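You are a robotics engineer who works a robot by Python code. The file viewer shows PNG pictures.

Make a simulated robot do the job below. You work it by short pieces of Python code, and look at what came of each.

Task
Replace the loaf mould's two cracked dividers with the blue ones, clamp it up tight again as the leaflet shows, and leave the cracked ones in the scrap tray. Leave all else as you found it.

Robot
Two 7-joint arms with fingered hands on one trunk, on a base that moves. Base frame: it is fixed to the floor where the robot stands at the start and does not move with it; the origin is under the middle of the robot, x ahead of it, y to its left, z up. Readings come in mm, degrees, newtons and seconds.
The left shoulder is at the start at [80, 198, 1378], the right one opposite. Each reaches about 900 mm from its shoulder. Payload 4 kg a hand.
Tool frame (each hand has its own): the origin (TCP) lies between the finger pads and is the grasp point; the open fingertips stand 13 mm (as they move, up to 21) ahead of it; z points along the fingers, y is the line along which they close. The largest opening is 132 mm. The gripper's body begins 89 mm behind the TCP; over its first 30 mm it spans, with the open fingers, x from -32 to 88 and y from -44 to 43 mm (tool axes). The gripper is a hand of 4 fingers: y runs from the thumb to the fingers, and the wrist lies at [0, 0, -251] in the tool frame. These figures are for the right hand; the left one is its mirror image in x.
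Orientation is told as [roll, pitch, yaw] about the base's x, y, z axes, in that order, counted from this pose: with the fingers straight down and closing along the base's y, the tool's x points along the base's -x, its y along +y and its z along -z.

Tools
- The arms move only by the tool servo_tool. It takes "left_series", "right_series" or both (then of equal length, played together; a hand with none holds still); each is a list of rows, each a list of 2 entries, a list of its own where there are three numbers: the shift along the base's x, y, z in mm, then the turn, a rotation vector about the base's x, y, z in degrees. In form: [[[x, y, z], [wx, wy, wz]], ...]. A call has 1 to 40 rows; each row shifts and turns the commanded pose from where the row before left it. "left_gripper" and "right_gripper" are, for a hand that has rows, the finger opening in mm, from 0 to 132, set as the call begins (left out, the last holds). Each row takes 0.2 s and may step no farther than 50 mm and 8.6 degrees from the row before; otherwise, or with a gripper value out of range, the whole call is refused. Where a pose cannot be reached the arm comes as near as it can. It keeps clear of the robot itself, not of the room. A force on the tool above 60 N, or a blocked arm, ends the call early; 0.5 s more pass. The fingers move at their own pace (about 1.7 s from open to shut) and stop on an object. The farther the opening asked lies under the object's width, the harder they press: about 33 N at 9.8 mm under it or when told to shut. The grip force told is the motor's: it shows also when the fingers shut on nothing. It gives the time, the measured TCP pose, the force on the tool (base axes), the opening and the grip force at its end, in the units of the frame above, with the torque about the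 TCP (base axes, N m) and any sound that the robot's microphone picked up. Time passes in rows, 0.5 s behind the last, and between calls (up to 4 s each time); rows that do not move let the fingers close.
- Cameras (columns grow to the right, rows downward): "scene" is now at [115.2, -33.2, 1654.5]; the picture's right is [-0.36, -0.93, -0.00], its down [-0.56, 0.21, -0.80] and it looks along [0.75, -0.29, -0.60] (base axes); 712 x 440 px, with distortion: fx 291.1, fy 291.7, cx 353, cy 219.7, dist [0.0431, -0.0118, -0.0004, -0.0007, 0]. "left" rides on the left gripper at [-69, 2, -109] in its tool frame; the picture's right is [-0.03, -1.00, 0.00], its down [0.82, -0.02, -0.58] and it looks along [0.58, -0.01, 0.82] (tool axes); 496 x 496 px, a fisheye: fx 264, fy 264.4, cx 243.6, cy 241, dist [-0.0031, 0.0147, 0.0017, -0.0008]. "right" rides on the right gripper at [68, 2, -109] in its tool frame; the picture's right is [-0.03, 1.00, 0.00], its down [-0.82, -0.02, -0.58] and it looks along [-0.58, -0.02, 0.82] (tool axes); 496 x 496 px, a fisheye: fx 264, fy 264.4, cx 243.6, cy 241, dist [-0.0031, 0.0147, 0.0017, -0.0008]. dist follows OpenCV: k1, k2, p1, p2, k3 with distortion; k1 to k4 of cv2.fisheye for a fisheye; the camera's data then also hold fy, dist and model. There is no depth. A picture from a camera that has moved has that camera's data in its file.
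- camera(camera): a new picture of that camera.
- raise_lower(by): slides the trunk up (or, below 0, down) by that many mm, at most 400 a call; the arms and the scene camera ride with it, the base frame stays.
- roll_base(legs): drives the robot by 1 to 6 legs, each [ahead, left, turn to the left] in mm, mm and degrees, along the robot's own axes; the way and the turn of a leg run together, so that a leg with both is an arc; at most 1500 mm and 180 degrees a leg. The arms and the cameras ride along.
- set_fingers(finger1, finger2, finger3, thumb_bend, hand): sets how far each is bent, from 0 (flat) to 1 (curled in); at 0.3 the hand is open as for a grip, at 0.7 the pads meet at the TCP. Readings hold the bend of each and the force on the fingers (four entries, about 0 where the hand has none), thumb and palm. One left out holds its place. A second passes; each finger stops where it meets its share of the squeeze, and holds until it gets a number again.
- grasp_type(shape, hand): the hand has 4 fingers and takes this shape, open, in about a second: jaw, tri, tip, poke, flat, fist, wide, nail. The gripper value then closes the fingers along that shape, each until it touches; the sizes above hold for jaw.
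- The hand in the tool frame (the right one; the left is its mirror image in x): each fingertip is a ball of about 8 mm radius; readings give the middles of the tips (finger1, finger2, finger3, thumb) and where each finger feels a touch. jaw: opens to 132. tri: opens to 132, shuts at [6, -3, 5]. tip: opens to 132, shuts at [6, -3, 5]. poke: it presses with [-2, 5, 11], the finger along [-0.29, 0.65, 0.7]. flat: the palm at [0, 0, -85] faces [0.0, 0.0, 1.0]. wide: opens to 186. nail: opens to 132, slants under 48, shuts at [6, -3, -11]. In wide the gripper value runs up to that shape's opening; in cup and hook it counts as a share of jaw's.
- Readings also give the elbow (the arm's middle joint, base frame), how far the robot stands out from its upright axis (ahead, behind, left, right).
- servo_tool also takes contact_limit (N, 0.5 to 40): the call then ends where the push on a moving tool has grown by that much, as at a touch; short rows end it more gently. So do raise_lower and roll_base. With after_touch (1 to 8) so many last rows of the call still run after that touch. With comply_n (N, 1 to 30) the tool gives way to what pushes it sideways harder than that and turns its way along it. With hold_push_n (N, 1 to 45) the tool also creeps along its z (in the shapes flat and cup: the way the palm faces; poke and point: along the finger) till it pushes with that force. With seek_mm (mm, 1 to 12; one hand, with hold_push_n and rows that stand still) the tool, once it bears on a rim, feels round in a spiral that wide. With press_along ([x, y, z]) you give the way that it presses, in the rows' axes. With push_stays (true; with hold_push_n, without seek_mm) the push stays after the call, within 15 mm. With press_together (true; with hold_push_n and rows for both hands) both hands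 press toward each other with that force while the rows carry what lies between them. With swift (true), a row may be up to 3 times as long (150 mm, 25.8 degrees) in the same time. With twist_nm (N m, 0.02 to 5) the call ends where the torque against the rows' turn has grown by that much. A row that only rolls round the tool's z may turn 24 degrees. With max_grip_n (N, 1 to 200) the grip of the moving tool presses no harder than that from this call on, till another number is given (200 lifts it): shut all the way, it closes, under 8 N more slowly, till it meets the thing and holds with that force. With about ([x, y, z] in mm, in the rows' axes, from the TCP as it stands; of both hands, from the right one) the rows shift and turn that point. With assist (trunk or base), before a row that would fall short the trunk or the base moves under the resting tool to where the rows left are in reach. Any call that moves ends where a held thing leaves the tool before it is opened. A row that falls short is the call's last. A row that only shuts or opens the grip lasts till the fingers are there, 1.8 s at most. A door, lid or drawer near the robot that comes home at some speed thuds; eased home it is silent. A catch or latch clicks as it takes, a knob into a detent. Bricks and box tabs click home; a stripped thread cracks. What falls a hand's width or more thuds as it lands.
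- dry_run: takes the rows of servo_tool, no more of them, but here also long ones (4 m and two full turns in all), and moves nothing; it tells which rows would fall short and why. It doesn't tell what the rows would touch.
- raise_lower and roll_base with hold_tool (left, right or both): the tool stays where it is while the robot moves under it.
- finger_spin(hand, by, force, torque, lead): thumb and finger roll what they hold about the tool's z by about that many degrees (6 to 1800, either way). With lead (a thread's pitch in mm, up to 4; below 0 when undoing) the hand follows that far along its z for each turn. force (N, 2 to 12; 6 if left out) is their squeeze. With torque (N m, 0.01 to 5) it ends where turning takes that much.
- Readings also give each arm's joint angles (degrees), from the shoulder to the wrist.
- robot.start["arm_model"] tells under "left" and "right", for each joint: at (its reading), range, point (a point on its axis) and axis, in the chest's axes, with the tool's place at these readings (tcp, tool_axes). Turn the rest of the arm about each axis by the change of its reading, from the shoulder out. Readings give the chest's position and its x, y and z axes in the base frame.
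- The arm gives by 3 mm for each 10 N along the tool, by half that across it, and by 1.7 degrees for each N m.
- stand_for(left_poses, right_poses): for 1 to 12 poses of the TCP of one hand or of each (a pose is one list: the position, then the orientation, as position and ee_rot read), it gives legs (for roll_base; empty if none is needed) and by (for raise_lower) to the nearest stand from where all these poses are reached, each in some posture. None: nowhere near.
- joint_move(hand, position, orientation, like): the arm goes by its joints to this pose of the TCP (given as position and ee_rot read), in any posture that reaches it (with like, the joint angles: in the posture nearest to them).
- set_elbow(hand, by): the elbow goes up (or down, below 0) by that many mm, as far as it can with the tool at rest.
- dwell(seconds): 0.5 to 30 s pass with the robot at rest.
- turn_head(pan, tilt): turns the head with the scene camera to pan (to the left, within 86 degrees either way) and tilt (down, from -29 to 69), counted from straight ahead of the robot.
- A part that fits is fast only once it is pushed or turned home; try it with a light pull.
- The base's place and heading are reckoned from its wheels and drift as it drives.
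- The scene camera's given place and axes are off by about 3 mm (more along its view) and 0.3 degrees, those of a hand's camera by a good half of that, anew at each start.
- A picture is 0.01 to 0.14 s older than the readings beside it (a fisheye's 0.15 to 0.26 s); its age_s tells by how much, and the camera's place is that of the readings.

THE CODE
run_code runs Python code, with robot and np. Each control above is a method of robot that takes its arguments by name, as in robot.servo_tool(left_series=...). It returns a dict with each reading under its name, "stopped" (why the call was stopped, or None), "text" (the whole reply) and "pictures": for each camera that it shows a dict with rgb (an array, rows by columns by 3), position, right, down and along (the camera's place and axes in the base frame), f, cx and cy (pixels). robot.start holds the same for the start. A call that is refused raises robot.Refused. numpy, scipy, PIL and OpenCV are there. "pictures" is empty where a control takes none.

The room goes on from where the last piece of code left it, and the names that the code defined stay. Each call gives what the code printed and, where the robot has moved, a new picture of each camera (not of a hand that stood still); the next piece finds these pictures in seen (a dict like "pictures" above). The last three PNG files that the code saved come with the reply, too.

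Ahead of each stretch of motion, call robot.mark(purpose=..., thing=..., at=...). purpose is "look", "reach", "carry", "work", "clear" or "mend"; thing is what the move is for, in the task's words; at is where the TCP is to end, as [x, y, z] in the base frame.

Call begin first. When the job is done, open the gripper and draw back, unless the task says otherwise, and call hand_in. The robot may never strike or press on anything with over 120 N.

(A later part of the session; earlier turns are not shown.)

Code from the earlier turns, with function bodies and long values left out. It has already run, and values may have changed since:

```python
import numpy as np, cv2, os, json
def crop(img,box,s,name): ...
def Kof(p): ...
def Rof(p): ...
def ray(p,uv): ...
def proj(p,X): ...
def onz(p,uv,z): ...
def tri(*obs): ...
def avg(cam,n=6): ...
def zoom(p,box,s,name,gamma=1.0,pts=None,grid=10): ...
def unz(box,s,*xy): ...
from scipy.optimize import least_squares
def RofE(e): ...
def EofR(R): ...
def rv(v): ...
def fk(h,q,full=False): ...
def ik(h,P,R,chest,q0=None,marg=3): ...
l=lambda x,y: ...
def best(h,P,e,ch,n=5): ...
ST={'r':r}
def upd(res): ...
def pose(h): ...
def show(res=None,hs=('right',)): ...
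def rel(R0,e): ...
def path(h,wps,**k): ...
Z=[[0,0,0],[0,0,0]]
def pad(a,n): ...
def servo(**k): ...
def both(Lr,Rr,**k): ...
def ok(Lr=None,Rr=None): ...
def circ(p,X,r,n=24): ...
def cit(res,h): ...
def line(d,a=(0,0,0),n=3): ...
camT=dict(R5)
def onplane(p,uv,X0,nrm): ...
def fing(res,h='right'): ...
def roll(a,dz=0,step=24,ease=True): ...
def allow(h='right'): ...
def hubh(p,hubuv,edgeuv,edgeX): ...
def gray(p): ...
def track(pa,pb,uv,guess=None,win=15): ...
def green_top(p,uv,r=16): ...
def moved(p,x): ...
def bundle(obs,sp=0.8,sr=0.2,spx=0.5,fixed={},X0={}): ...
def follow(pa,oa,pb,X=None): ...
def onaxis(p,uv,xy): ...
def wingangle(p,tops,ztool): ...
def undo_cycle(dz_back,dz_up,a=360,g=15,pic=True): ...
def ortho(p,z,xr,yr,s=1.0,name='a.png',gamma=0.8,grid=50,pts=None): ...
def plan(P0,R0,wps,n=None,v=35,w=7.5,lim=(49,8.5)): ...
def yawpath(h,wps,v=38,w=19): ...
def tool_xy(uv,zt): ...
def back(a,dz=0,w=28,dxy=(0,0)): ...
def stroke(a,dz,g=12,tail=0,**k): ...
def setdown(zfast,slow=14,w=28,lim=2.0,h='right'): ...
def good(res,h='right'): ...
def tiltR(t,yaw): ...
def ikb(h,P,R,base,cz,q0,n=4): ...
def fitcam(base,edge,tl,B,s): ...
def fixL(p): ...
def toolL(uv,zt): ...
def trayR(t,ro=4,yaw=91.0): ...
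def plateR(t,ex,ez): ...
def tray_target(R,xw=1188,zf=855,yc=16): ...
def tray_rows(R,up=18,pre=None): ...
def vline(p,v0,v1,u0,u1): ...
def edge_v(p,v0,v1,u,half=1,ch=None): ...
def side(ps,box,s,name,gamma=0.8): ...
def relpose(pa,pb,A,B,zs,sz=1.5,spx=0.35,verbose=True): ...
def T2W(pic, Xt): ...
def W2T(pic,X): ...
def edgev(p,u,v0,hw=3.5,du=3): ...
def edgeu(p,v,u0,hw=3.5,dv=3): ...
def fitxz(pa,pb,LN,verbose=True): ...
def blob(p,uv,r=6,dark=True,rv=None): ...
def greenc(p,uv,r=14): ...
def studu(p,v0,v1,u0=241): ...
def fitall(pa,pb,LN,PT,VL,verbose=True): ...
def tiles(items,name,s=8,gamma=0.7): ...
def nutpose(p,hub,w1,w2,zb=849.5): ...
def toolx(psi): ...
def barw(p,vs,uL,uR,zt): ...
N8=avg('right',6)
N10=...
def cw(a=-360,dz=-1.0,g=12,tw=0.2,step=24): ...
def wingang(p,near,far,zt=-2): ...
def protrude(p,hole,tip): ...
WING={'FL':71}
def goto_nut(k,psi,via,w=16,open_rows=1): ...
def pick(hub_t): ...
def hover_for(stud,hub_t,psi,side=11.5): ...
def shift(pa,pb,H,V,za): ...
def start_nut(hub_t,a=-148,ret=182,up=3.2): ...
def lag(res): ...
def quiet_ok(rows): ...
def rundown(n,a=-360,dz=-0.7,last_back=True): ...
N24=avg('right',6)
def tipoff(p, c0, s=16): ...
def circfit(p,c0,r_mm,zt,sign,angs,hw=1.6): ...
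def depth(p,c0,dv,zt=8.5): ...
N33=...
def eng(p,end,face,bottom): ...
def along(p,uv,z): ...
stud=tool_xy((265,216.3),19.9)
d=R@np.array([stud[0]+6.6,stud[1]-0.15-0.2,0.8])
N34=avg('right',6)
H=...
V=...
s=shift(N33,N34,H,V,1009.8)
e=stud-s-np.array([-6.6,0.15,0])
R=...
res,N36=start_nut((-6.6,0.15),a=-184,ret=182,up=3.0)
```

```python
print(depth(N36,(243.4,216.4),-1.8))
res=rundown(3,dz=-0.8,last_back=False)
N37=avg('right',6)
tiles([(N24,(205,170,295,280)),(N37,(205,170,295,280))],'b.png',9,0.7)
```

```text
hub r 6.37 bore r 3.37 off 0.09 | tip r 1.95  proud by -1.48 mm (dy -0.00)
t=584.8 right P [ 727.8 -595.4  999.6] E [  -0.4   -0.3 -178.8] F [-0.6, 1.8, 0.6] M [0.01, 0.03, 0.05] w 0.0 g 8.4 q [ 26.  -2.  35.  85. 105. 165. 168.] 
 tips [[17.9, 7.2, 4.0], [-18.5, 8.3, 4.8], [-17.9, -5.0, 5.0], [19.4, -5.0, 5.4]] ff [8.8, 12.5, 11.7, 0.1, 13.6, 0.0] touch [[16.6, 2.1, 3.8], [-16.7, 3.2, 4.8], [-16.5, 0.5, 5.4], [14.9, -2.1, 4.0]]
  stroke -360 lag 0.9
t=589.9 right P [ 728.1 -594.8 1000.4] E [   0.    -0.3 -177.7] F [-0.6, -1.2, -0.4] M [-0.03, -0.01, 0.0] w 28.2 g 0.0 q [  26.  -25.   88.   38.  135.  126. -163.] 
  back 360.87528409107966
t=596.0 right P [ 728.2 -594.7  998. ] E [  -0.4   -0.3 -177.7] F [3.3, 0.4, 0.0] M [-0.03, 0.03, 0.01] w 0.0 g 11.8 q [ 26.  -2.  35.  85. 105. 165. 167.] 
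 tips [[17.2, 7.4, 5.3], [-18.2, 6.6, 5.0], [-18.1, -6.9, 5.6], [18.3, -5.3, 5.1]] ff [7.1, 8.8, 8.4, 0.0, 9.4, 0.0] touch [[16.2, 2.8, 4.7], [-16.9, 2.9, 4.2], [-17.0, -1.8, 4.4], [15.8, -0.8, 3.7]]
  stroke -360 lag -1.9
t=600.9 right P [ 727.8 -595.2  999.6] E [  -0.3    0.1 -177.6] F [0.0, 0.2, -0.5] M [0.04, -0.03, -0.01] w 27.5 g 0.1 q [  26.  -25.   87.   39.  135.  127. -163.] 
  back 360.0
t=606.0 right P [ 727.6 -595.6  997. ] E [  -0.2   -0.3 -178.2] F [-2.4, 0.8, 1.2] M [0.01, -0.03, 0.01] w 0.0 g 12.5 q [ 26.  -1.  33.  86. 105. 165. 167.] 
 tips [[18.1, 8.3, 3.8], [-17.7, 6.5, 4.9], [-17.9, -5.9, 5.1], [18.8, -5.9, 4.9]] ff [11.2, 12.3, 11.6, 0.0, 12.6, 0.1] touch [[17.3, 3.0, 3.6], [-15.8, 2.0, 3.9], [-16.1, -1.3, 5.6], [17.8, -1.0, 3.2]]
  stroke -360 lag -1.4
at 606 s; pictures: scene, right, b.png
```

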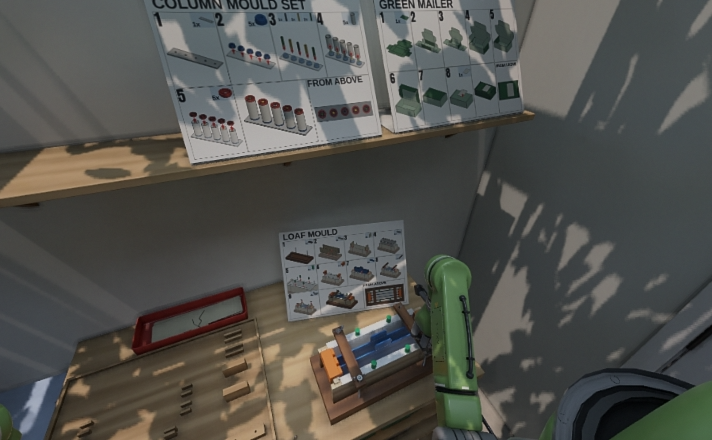

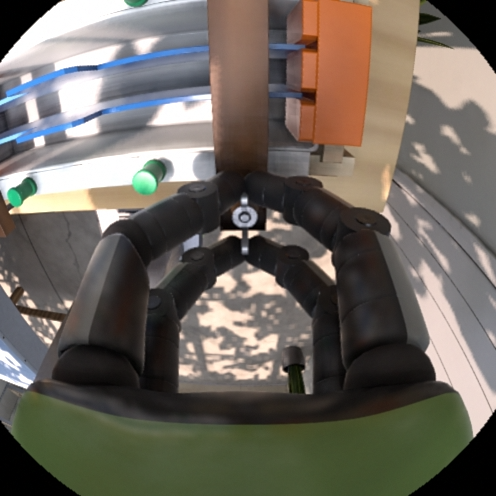

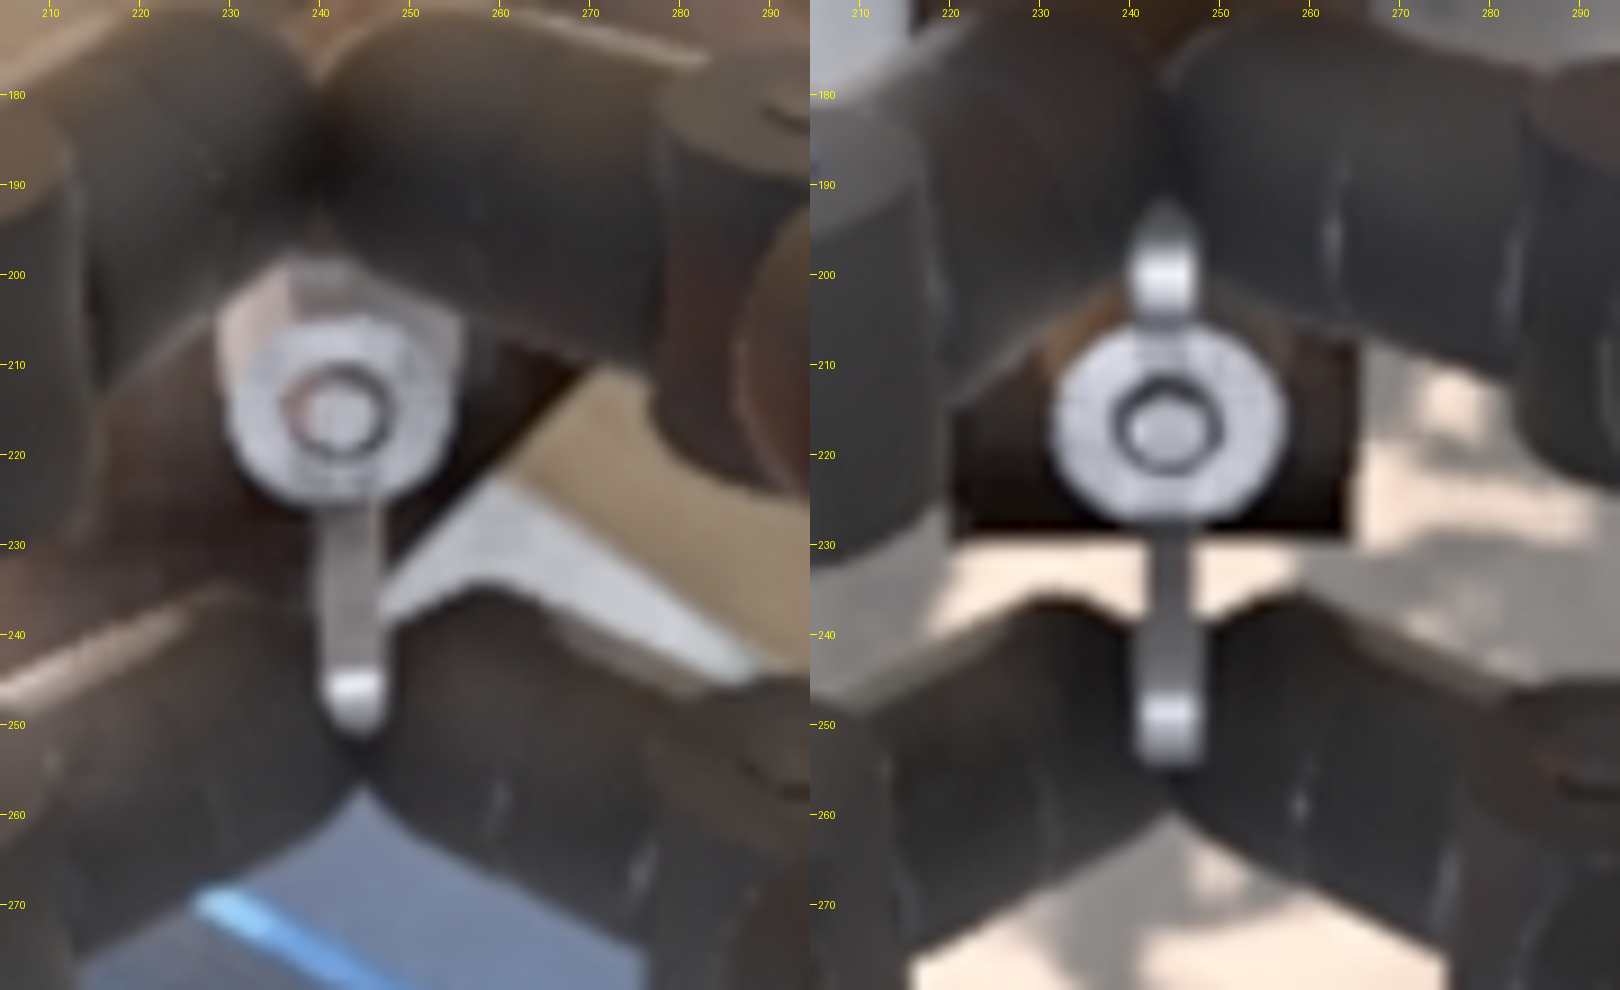

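```python
print(depth(N37,(244.3,216.5),0.7))
WING['FR']=182
P,R=pose('right'); psi=-86.5; da=(psi-EofR(R)[2])%360
tg=np.array([779.3,-297.5,975.5])
rows=[Z,Z]+yawpath('right',[(P+[0,0,26],0),((745,-500,1038),0.4*da),((772,-345,1038),0.9*da),((779,-297,1015),da),(tg,da)],v=42,w=15)
print(len(rows),da)
if ok(Rr=rows):
    robot.mark(purpose='mend',thing='end comb of the loaf mould',at=[780,-308,975.5])
    res=servo(right_series=rows+[Z],right_gripper=18,swift=True); show()
    N38=avg('right',6)
    zoom(N38,(0,0,496,496),2,'a.png',gamma=0.8,grid=50)
    zoom(N38,(160,210,330,340),7,'b.png',gamma=0.8)
```

```text
hub r 6.49 bore r 3.36 off -0.04 | tip r 2.06  proud by 0.59 mm (dy -0.01)
14 91.69999999999996
t=610.6 right P [ 780.3 -298.2  974.2] E [ -0.3  -0.2 -86.3] F [-0.4, -0.7, 0.4] M [0.01, 0.02, 0.0] w 17.2 g 0.1 q [-17.  -1.  41.  71. 124. 143. 136.]
at 611 s; pictures: scene, right, a.png, b.png
```

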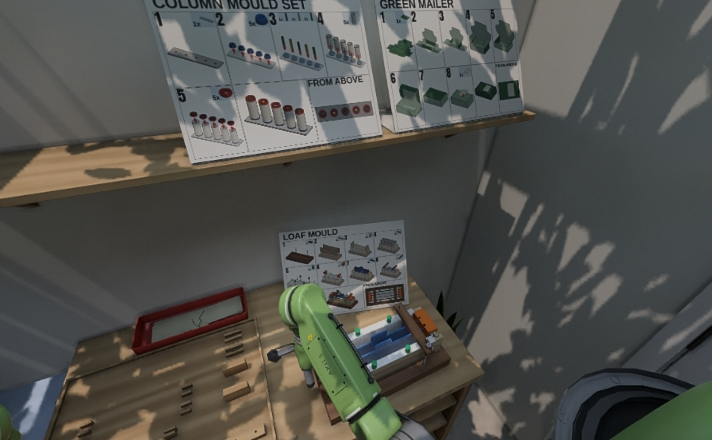

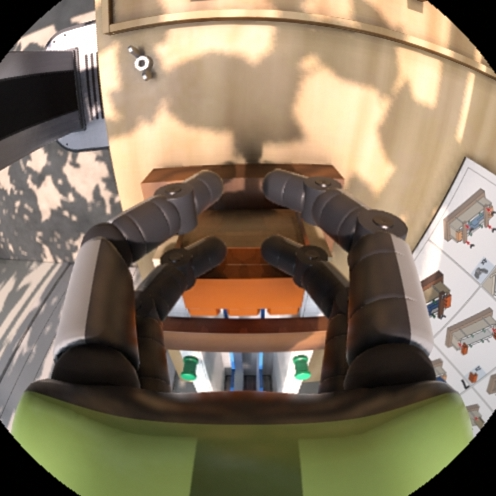

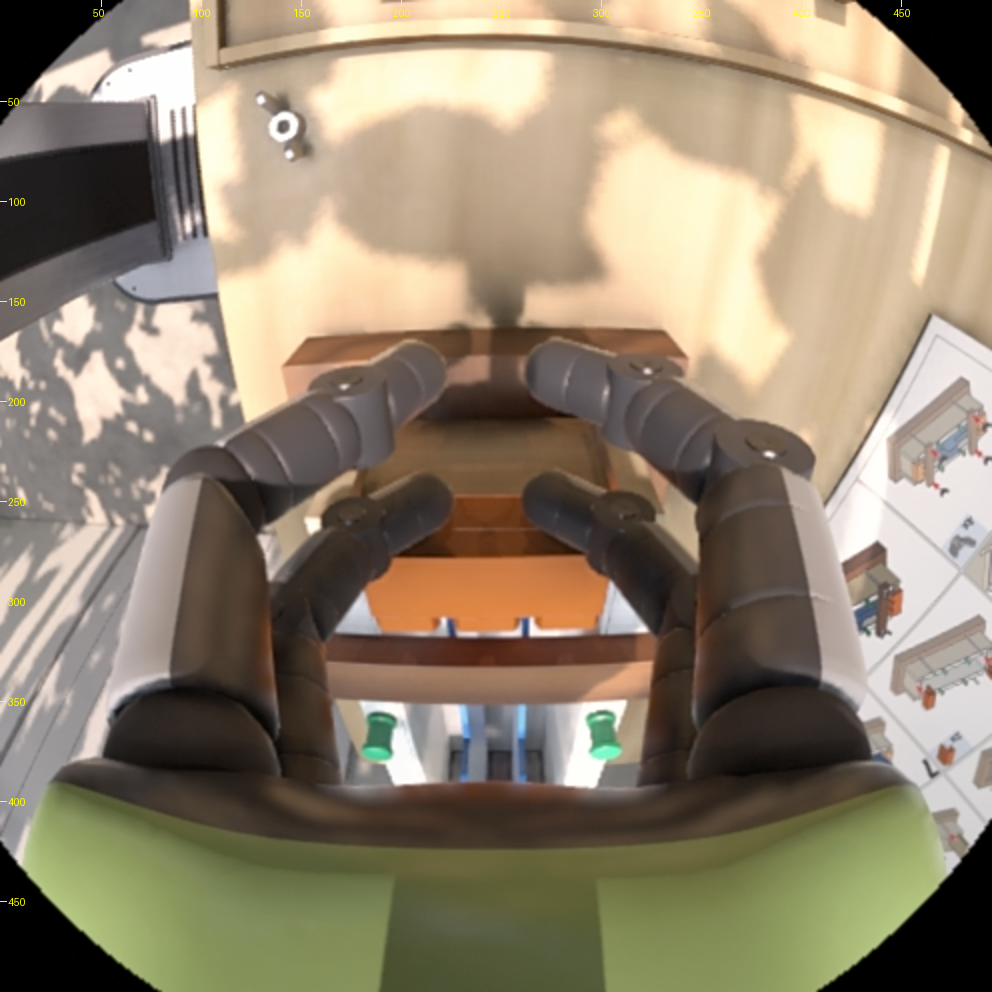

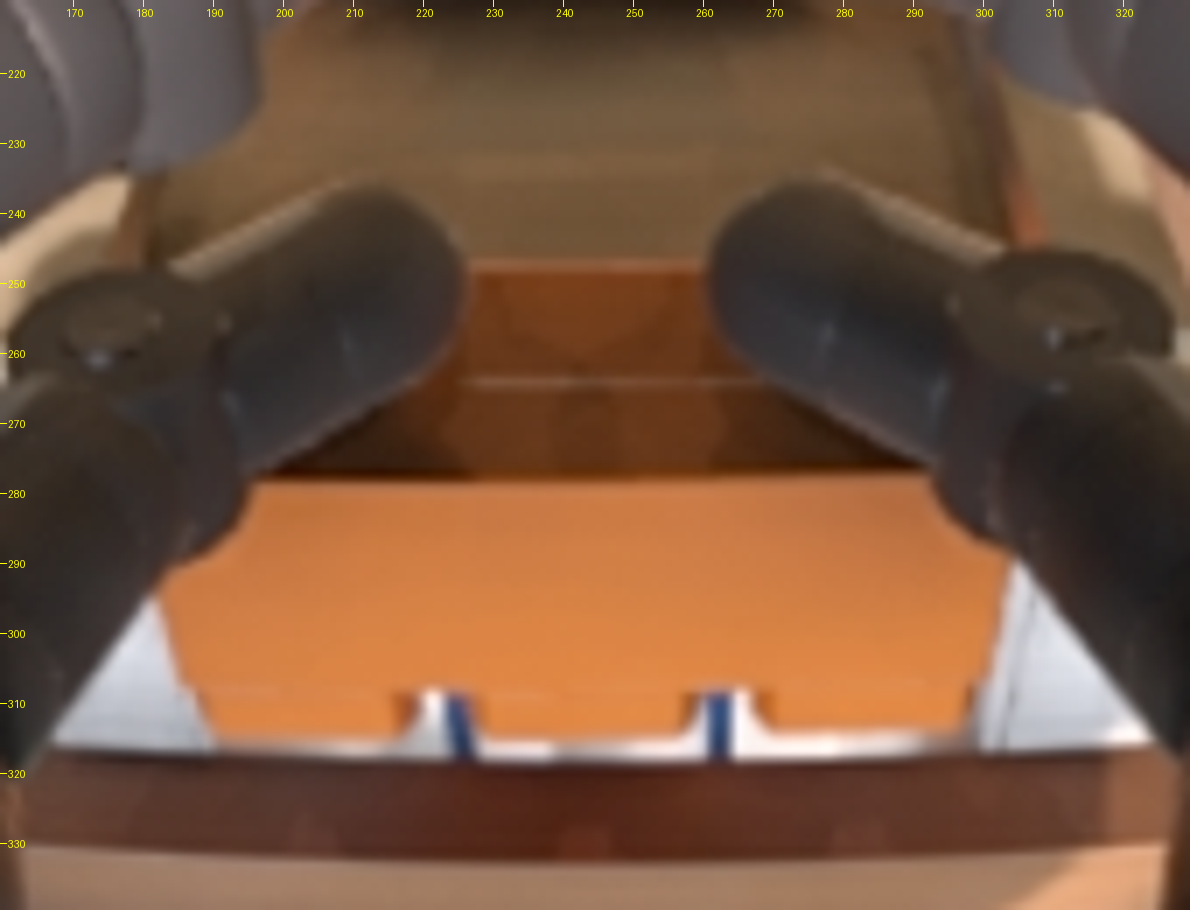

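```python
def comb_state(p):
    P=T2W(p,[0,0,0])[0]; za=P[2]
    e=tool_xy((243,edgev(p,243,279,6,8)[0]),za-979.5) if False else None
print(tool_xy((243,278.3),-5.3), 'bar edge', tool_xy((243,332.5),-6.2))
P,R=pose('right')
rows=[[(R@np.array([-2.0,0,0])).tolist(),[0,0,0]]]*2+[[(R@np.array([-0.9,0,0])).tolist(),[0,0,0]]]*7
res=servo(right_series=rows,contact_limit=3); show(); fing(res)
N39=avg('right',6)
side([N38,N39],(170,230,320,360),6,'b.png',gamma=0.8)
for p in (N38,N39):
    v1=edgev(p,243,276,6,8)[0]; v2=edgev(p,243,331,4,8)[0]; print(v1,v2,tool_xy((243,v1),-5.3)[0],tool_xy((243,v2),-6.2)[0],tool_xy((243,v1),-5.3)[0]-tool_xy((243,v2),-6.2)[0])
```

```text
[-29.27  -0.59  -5.3 ] bar edge [-78.77  -1.96  -6.2 ]
t=613.1 right P [ 779.3 -305.5  977.3] E [ -0.3  -0.2 -86.3] F [-0.1, 1.2, 0.6] M [-0.03, 0.0, -0.03] w 17.3 g 0.1 q [-16.  -2.  42.  71. 123. 144. 135.] STOP:stopped in row 9 (right hand): the force on the tool changed by as much as was asked; the commanded pose now lies on the row's line, as far along as the tool got
 tips [[17.2, 16.9, 5.0], [-17.7, 17.6, 4.5], [-19.2, -17.4, 4.8], [19.0, -17.8, 4.8]] ff [0.0, 0.6, 0.9, 0.0, 0.1, 0.0] touch [None, [-25.9, 18.1, 4.5], [-24.4, -17.8, 5.1], None]
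278.4217078026012 332.9694323889117 -29.35572587432344 -79.33072842217395 49.97500254785051
272.2768116968109 327.86574602341574 -24.8874838848636 -73.39451563150585 48.507031746642255
at 613 s; pictures: scene, right, b.png
```

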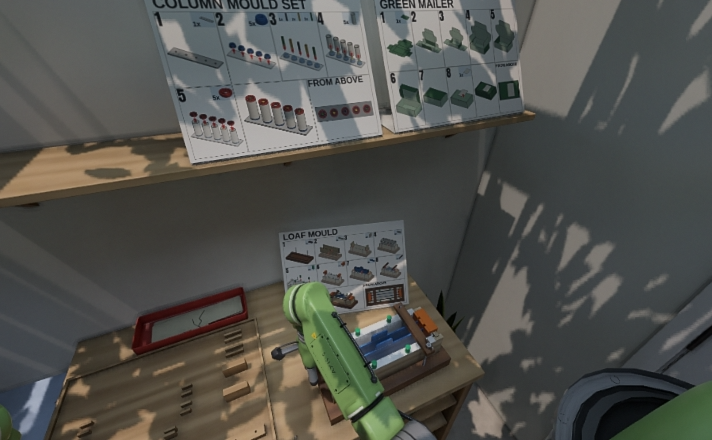

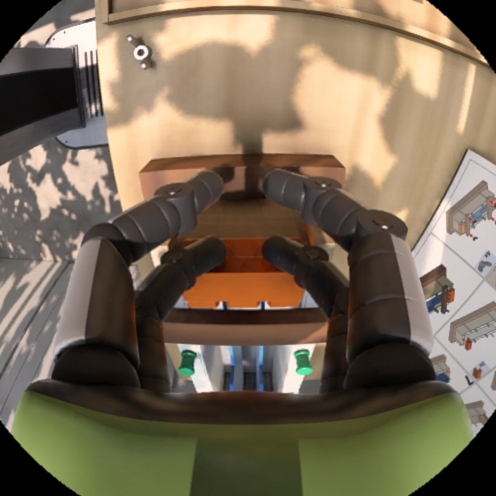

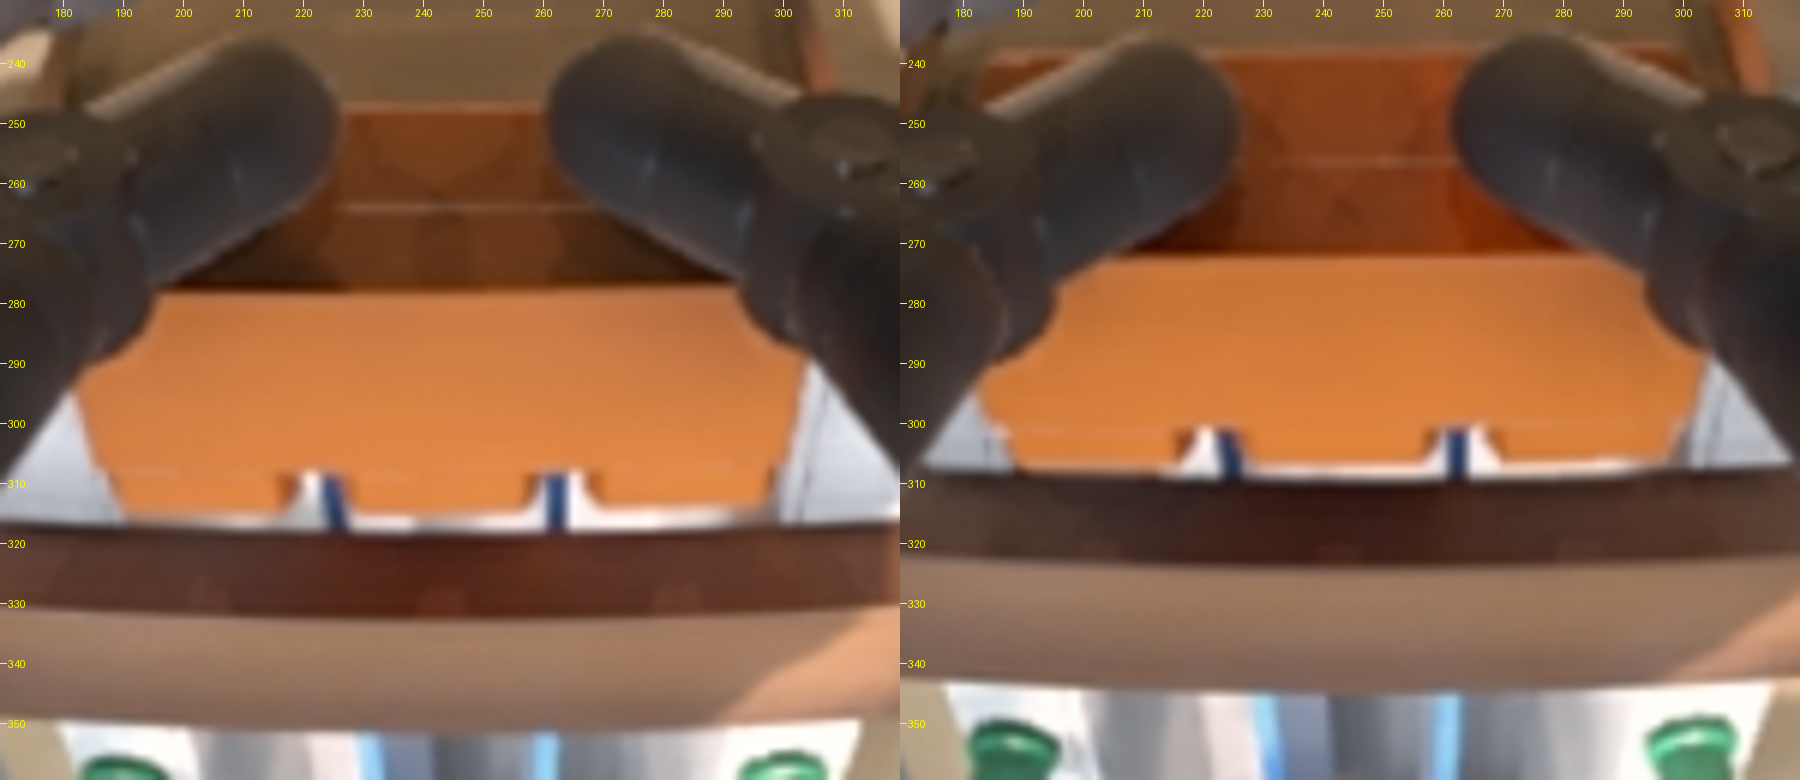

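```python
H=[(849.5,(225,164.5),(225,156)),(849.5,(300,164.5),(300,156)),(980.4,(243,333),(243,324)),(968,(243,318.7),(243,309.7)),(980.4,(243,351.5),(243,345)),(980.4,(200,351),(200,344.3)),(858,(243,21),(243,13))]
V=[(968,(181,355),(178,347)),(968,(311,355),(315,347))]
s=shift(N38,N39,H[:6],V,975.5)
for z,a,b in ((979.5,278.4,272.3),(955,247.5,238.3),(979.5,308.5,300.8),(968,264,256.3)):
    A=tool_xy((243,edgev(N38,243,a,2,6)[0]),975.5-z); B=tool_xy((243,edgev(N39,243,b,2,6)[0]),975.5-z-s[2])+s; print(z,A[0].round(2),B[0].round(2),(B-A)[0].round(2))
```

```text
shift [-9.63 -0.06 -0.24] res [ 0.2  0.1  0.  -0.1 -0.  -0.2  0.3 -0.3]
979.5 -30.59 -35.91 -5.32
955 -28.5 -31.3 -2.8
979.5 -57.62 -59.5 -1.88
968 -30.91 -35.12 -4.22
at 613 s; pictures: none, as the robot has not moved
```

```python
P,R=pose('right')
rows=line(R@np.array([9.6,0,0]),(0,0,0),2)+[Z]
robot.mark(purpose='clear',thing='end comb of the loaf mould',at=(P+R@np.array([9.6,0,0])).tolist())
res=servo(right_series=rows); show()
N40=avg('right',6)
side([N38,N40],(170,230,320,390),6,'b.png',gamma=0.8)
```

```text
t=613.9 right P [ 780.3 -297.4  975.1] E [ -0.3  -0.3 -86.3] F [0.4, 0.4, 0.3] M [-0.02, 0.02, -0.04] w 17.3 g 0.1 q [-17.  -1.  41.  71. 123. 143. 136.]
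at 614 s; pictures: scene, right, b.png
```

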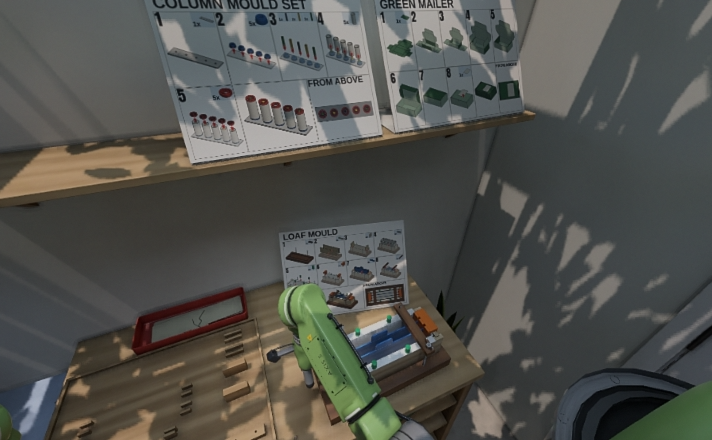

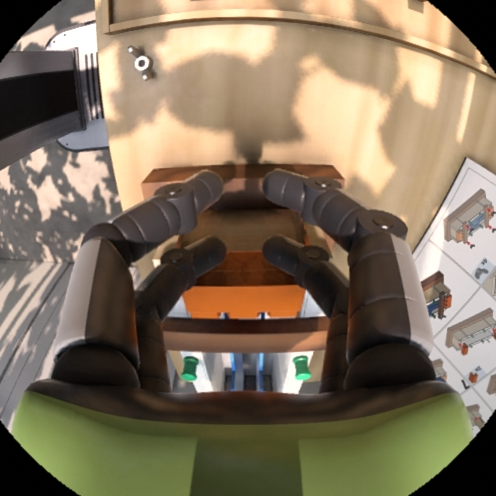

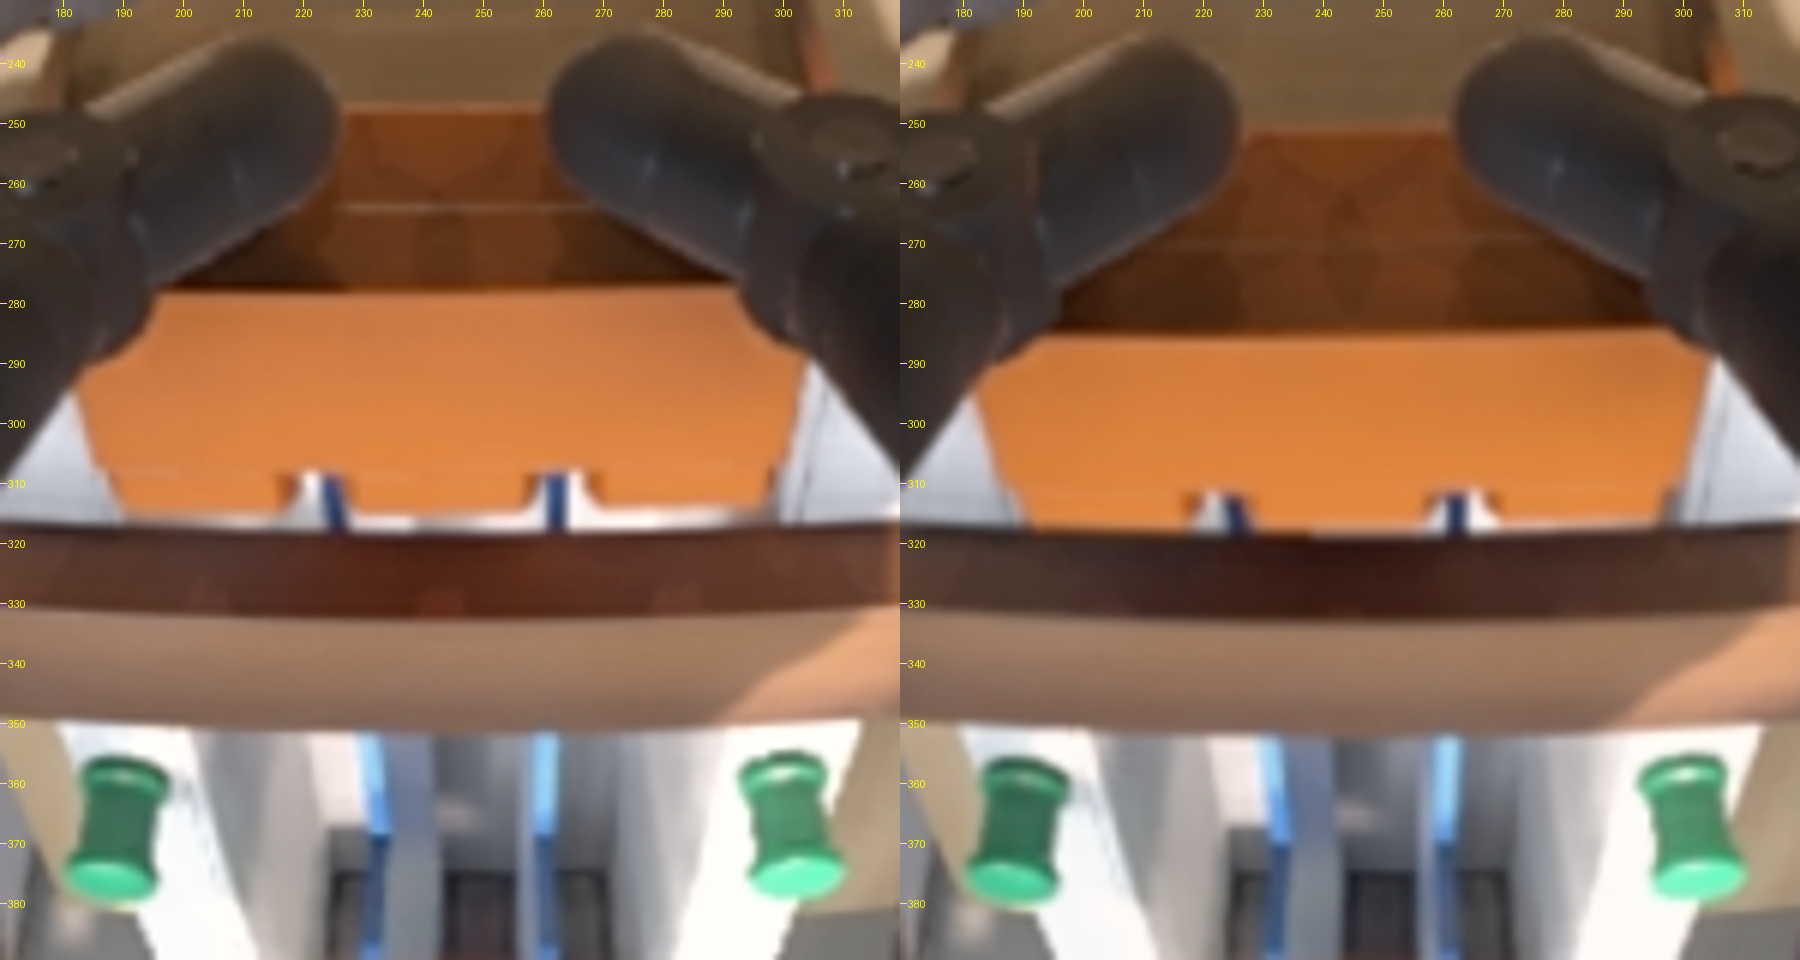

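```python
def ev(p,u,v,hw=2,du=5): return edgev(p,u,v,hw,du)[0]
H=[(849.5,(225,164.5),(225,165)),(849.5,(300,164.5),(300,165)),(980.4,(243,333),(243,333.3)),(968,(280,318),(280,318.5)),(980.4,(243,351.5),(243,352.2)),(980.4,(200,351),(200,351.5))]
s=shift(N38,N40,H,[(968,(181,355),(181,355)),(968,(311,355),(311,355))],975.5)
def ridge(p,u,v0,du=12):
    g=p['rgb'].astype(float).mean(2)[:,u-du:u+du+1].mean(1); i=int(v0)-2+np.argmax(g[int(v0)-2:int(v0)+3]); a,b,c=g[i-1:i+2]; return i+0.5*(a-c)/(a-2*b+c)
A=dict(top=ev(N38,243,278.4),bot=ev(N38,243,247.5),seam=ridge(N38,243,264),slot=(ev(N38,221,308.3,2,1)+ev(N38,265,308.3,2,1))/2,inner=ev(N38,280,314.3))
B=dict(top=ev(N40,243,285.6),bot=ev(N40,243,251.3),seam=ridge(N40,243,270),slot=(ev(N40,221,311.5,2,1)+ev(N40,265,311.3,2,1))/2,inner=ev(N40,280,316.7))
print(A,B)
za=975.5
top=tool_xy((243,A['top']),za-979.5); slot=tool_xy((243,A['slot']),za-979.5); inner=tool_xy((280,A['inner']),za-979.5)
def onx(uv,x): return onplane(camT,[uv],(x,0,0),np.array([1.,0,0]))[0]
bot=onx((243,A['bot']),top[0]); seam=onx((243,A['seam']),top[0])
print('top',top,'slot',slot,'inner',inner,'seam',seam,'bot',bot)
pts=np.array([top,bot,seam,slot,inner]); obs=np.array([B[k] for k in ('top','bot','seam','slot','inner')])
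for dzp in (None,0):
    def f(x):
        piv=top+np.array([-18,0,11.5]); th=np.radians(x[2]); Rm=np.array([[np.cos(th),0,np.sin(th)],[0,1,0],[-np.sin(th),0,np.cos(th)]])
        X=(pts-piv)@Rm.T+piv+[x[0],0,x[1]]-s
        return np.r_[(proj(camT,X)[:,1]-obs)/0.2,x[1]/(0.2 if dzp==0 else 5)]
    r=least_squares(f,np.zeros(3)); print('pivot shift, dz(down), tilt',r.x,(r.fun*0.2).round(2))
for u,v0,v1 in ((233,368.5,369.5),(260,368.7,369.7)):
    a=tool_xy((u,edgev(N38,u,v0,2,0)[0]),za-965); b=tool_xy((u,edgev(N40,u,v1,2,0)[0]),za-965-s[2])+s; print('tab foot moved',(b-a)[0].round(2))
```

```text
shift [-0.23 -0.15  0.46] res [ 0.1 -0.  -0.   0.1 -0.2  0.   0.1 -0.1]
{'top': np.float64(278.421099334312), 'bot': np.float64(248.38571010494616), 'seam': np.float64(264.05632306057385), 'slot': np.float64(308.1326160605105), 'inner': np.float64(317.8902875296026)} {'top': np.float64(285.7079221355045), 'bot': np.float64(251.96031366016769), 'seam': np.float64(269.741610738255), 'slot': np.float64(311.5444777777066), 'inner': np.float64(317.9925620325707)}
top [-30.58  -0.63  -4.  ] slot [-55.72  -1.32  -4.  ] inner [-66.6   22.13  -4.  ] seam [-30.58  -0.65   8.14] bot [-30.58  -0.68  23.29]
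pivot shift, dz(down), tilt [-3.88  1.56  6.26] [ 0.21 -0.07  0.05 -0.82  0.63  0.06]
pivot shift, dz(down), tilt [-2.54  0.25  6.57] [ 0.38 -0.48 -0.06 -0.58  0.86  0.25]
tab foot moved -2.27
tab foot moved -1.9
at 614 s; pictures: none, as the robot has not moved
```

```python
from PIL import Image
p=avg('right',3)
Image.fromarray(np.clip(p['rgb'],0,255).astype(np.uint8)).resize((992,992),Image.LANCZOS).save('r.png')
s=avg('scene',3)
Image.fromarray(np.clip(s['rgb'],0,255).astype(np.uint8)).resize((1424,880),Image.LANCZOS).save('s.png')
print(pose('right'))
```

```text
(array([ 780.3, -297.4,  975.1]), array([[-0.06,  1.  , -0.  ],
       [ 1.  ,  0.06, -0.01],
       [-0.01, -0.01, -1.  ]]))
at 614 s; pictures: r.png, s.png
```

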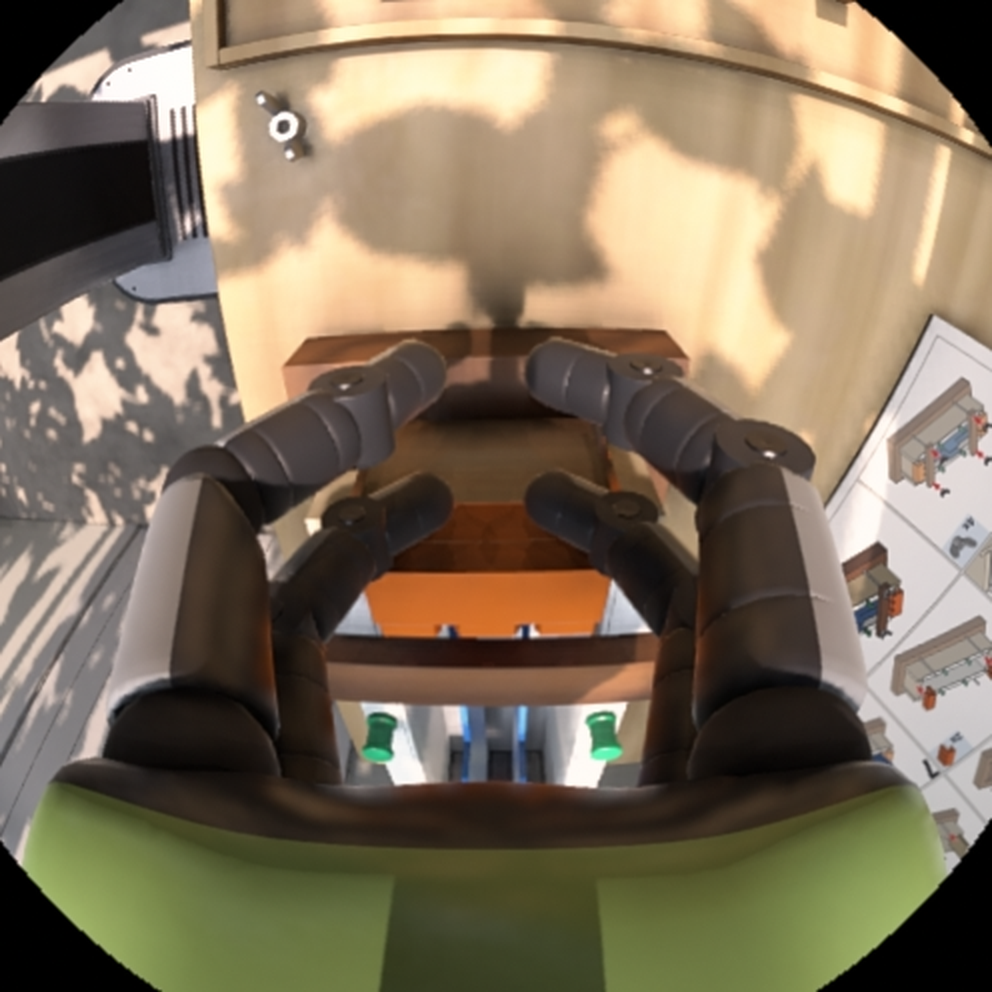

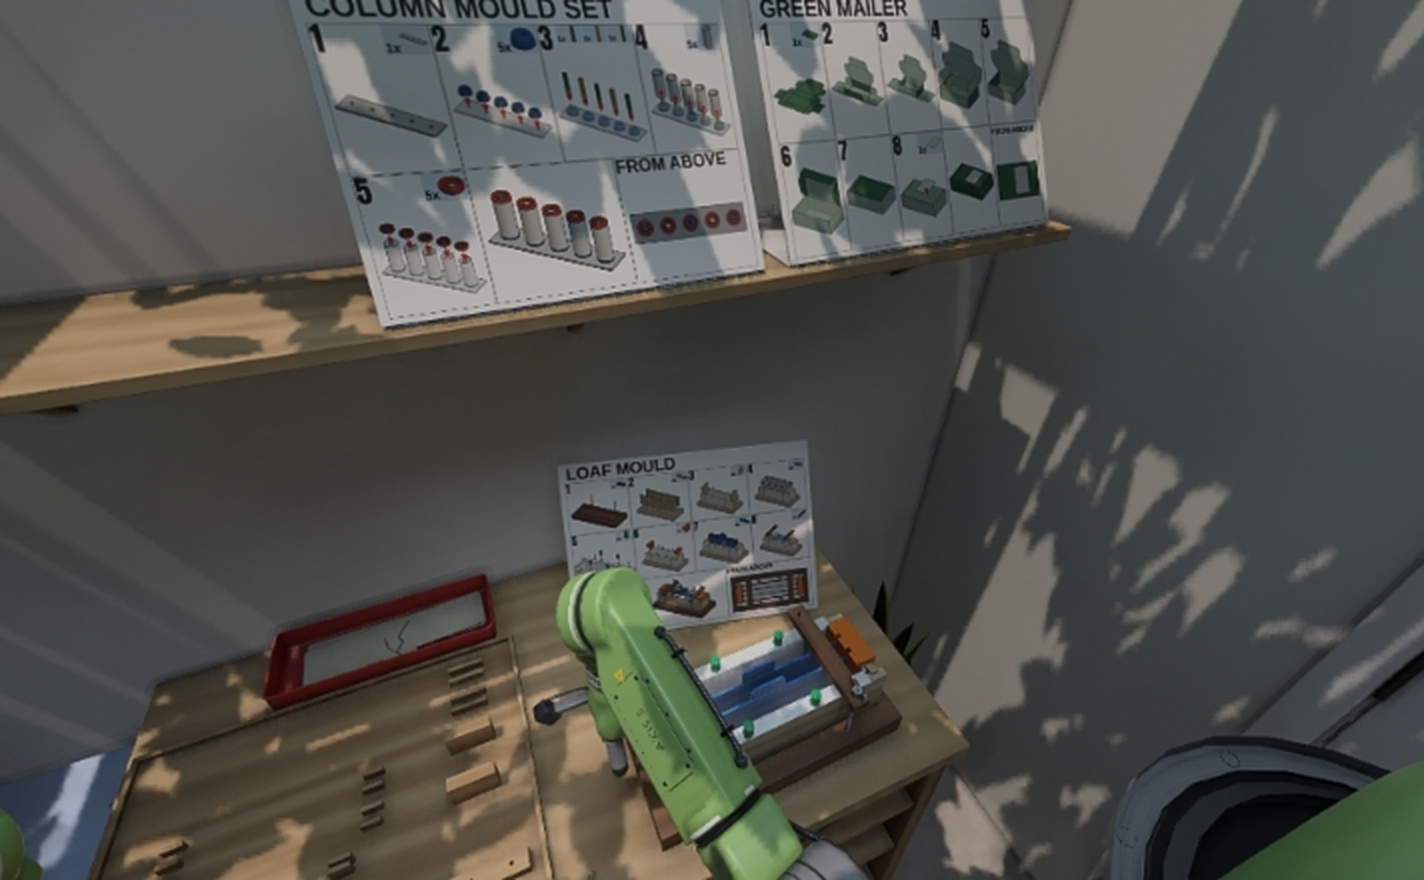

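```python
N41=avg('right',8)
zoom(N38,(160,200,340,350),6,'a.png',gamma=0.7); zoom(N41,(160,200,340,350),6,'b.png',gamma=0.7)
for v0 in (252,269.7,285.7,311.5): print(edgev(N41,246,v0))
print(ST['r']['text'])
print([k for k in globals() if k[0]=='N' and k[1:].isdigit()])
```

```text
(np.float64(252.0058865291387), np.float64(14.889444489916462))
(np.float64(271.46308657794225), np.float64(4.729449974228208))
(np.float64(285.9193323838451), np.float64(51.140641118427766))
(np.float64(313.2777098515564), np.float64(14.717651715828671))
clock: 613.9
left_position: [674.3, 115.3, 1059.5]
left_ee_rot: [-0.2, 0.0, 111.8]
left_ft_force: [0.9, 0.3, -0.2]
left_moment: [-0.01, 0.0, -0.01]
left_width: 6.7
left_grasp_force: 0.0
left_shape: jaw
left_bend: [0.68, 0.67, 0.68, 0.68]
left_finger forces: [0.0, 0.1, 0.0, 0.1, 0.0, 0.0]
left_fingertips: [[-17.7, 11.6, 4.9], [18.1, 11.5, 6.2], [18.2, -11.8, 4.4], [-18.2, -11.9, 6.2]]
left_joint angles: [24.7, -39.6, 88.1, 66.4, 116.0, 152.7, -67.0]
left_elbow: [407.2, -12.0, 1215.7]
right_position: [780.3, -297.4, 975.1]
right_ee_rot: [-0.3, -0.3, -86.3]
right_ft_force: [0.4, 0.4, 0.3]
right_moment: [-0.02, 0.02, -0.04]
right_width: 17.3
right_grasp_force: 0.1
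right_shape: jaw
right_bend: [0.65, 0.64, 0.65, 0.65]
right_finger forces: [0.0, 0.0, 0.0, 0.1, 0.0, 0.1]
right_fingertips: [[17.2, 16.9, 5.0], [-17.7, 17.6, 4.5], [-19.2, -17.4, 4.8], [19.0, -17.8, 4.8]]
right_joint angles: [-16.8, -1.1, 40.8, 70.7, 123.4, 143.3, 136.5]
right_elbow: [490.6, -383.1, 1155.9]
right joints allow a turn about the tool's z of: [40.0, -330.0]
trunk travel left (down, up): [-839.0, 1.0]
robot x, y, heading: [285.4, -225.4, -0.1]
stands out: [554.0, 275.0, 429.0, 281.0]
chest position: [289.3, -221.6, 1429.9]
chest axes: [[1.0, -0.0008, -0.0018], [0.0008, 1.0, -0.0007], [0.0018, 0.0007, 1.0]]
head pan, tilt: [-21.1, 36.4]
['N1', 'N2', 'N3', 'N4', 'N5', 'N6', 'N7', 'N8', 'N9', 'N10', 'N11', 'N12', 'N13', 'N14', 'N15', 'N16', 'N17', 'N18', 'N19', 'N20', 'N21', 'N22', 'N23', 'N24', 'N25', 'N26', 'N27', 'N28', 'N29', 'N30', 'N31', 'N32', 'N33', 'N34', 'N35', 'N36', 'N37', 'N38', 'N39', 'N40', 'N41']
at 614 s; pictures: a.png, b.png
```

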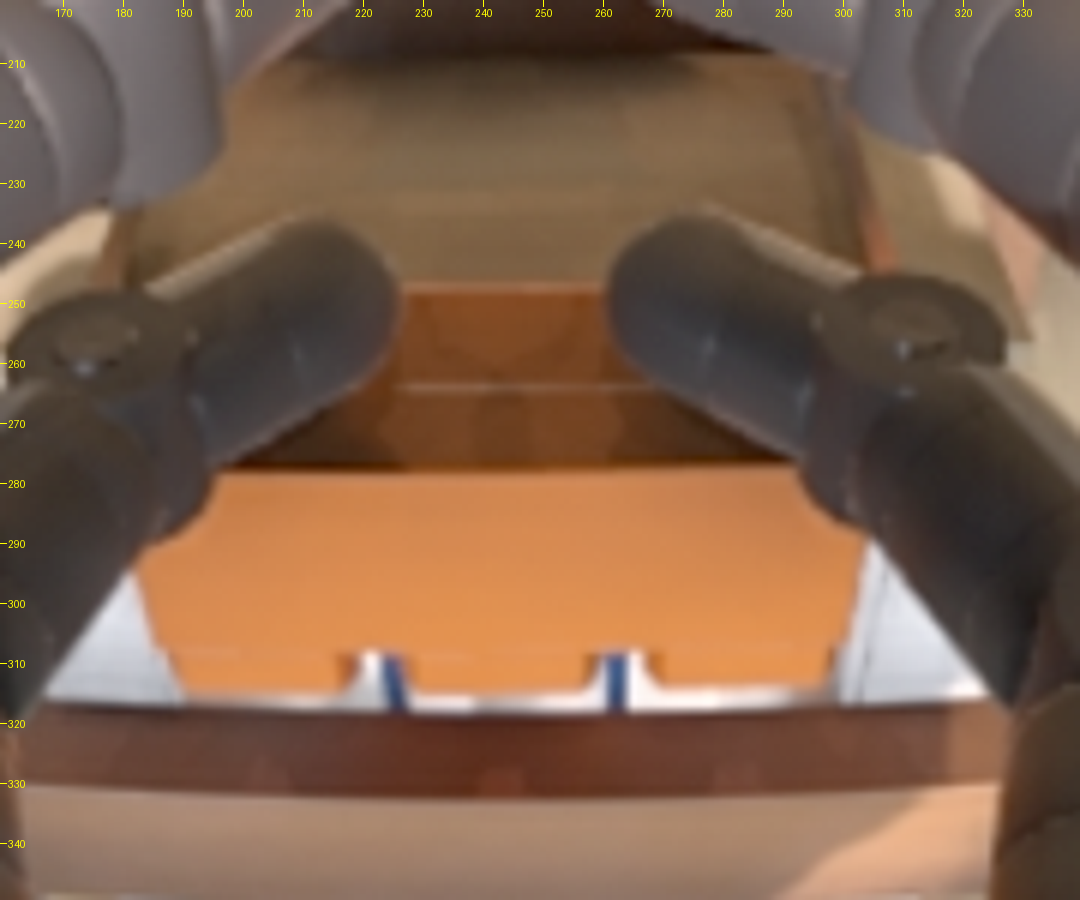

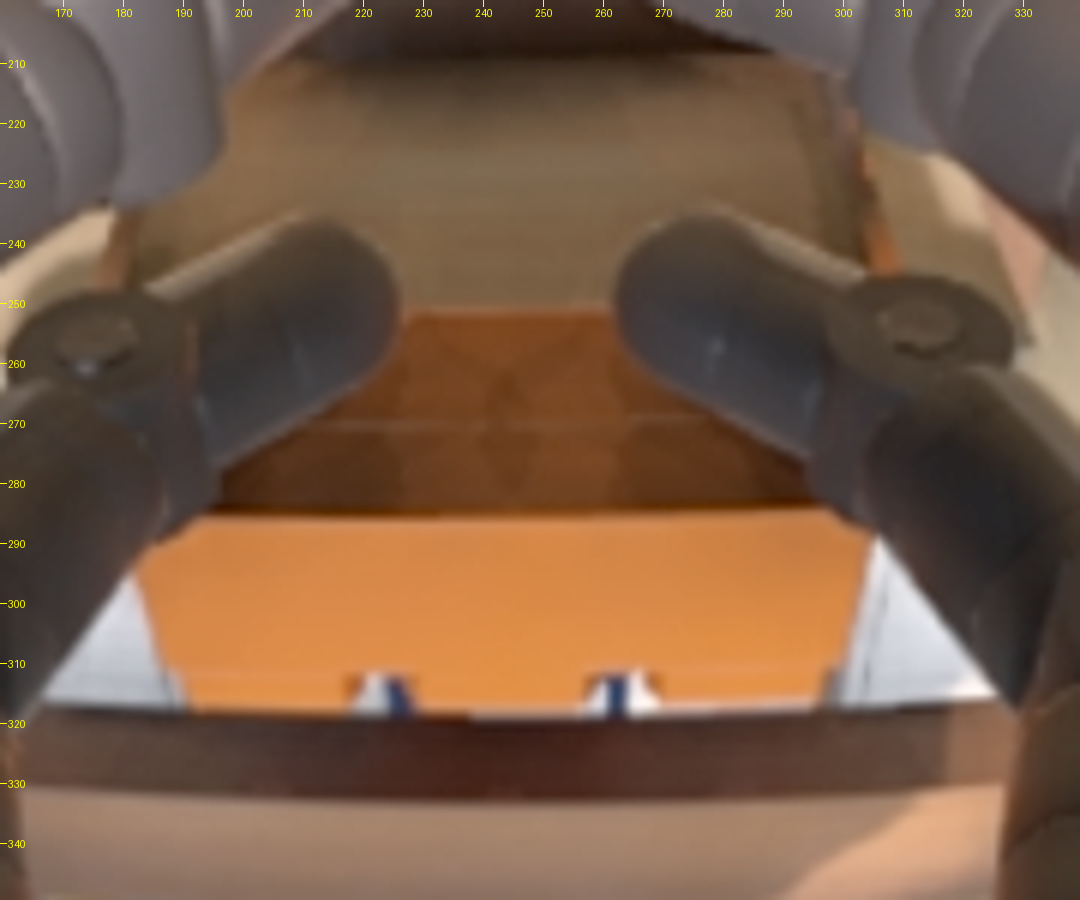

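```python
robot.mark(purpose='mend',thing='left comb (press it level on its end wall)',at=[782,-322,992])
P,R=pose('right')
rows=yawpath('right',[(np.array([780.4,-298.5,990]),0),(np.array([781.2,-308,999]),0),(np.array([782,-321.5,998.5]),0)],v=14)
print(np.round([r[0] for r in rows],1))
if ok(Rr=rows):
    res=servo(right_series=rows+[Z]); show()
    N42=avg('right',6); zoom(N42,(150,140,340,330),5,'a.png',gamma=0.7)
```

```text
[[ 0.  -0.1  5.4]
 [ 0.1 -0.9  9.2]
 [ 0.7 -8.5  9.1]
 [ 0.6 -9.2 -0. ]
 [ 0.3 -5.3 -0.4]]
t=615.6 right P [ 782.5 -321.3  999.8] E [ -0.2  -0.2 -86.3] F [-0.2, -0.2, -0.1] M [0.0, 0.01, 0.02] w 17.4 g 0.1 q [-14.  -3.  47.  70. 117. 151. 127.]
at 616 s; pictures: scene, right, a.png
```

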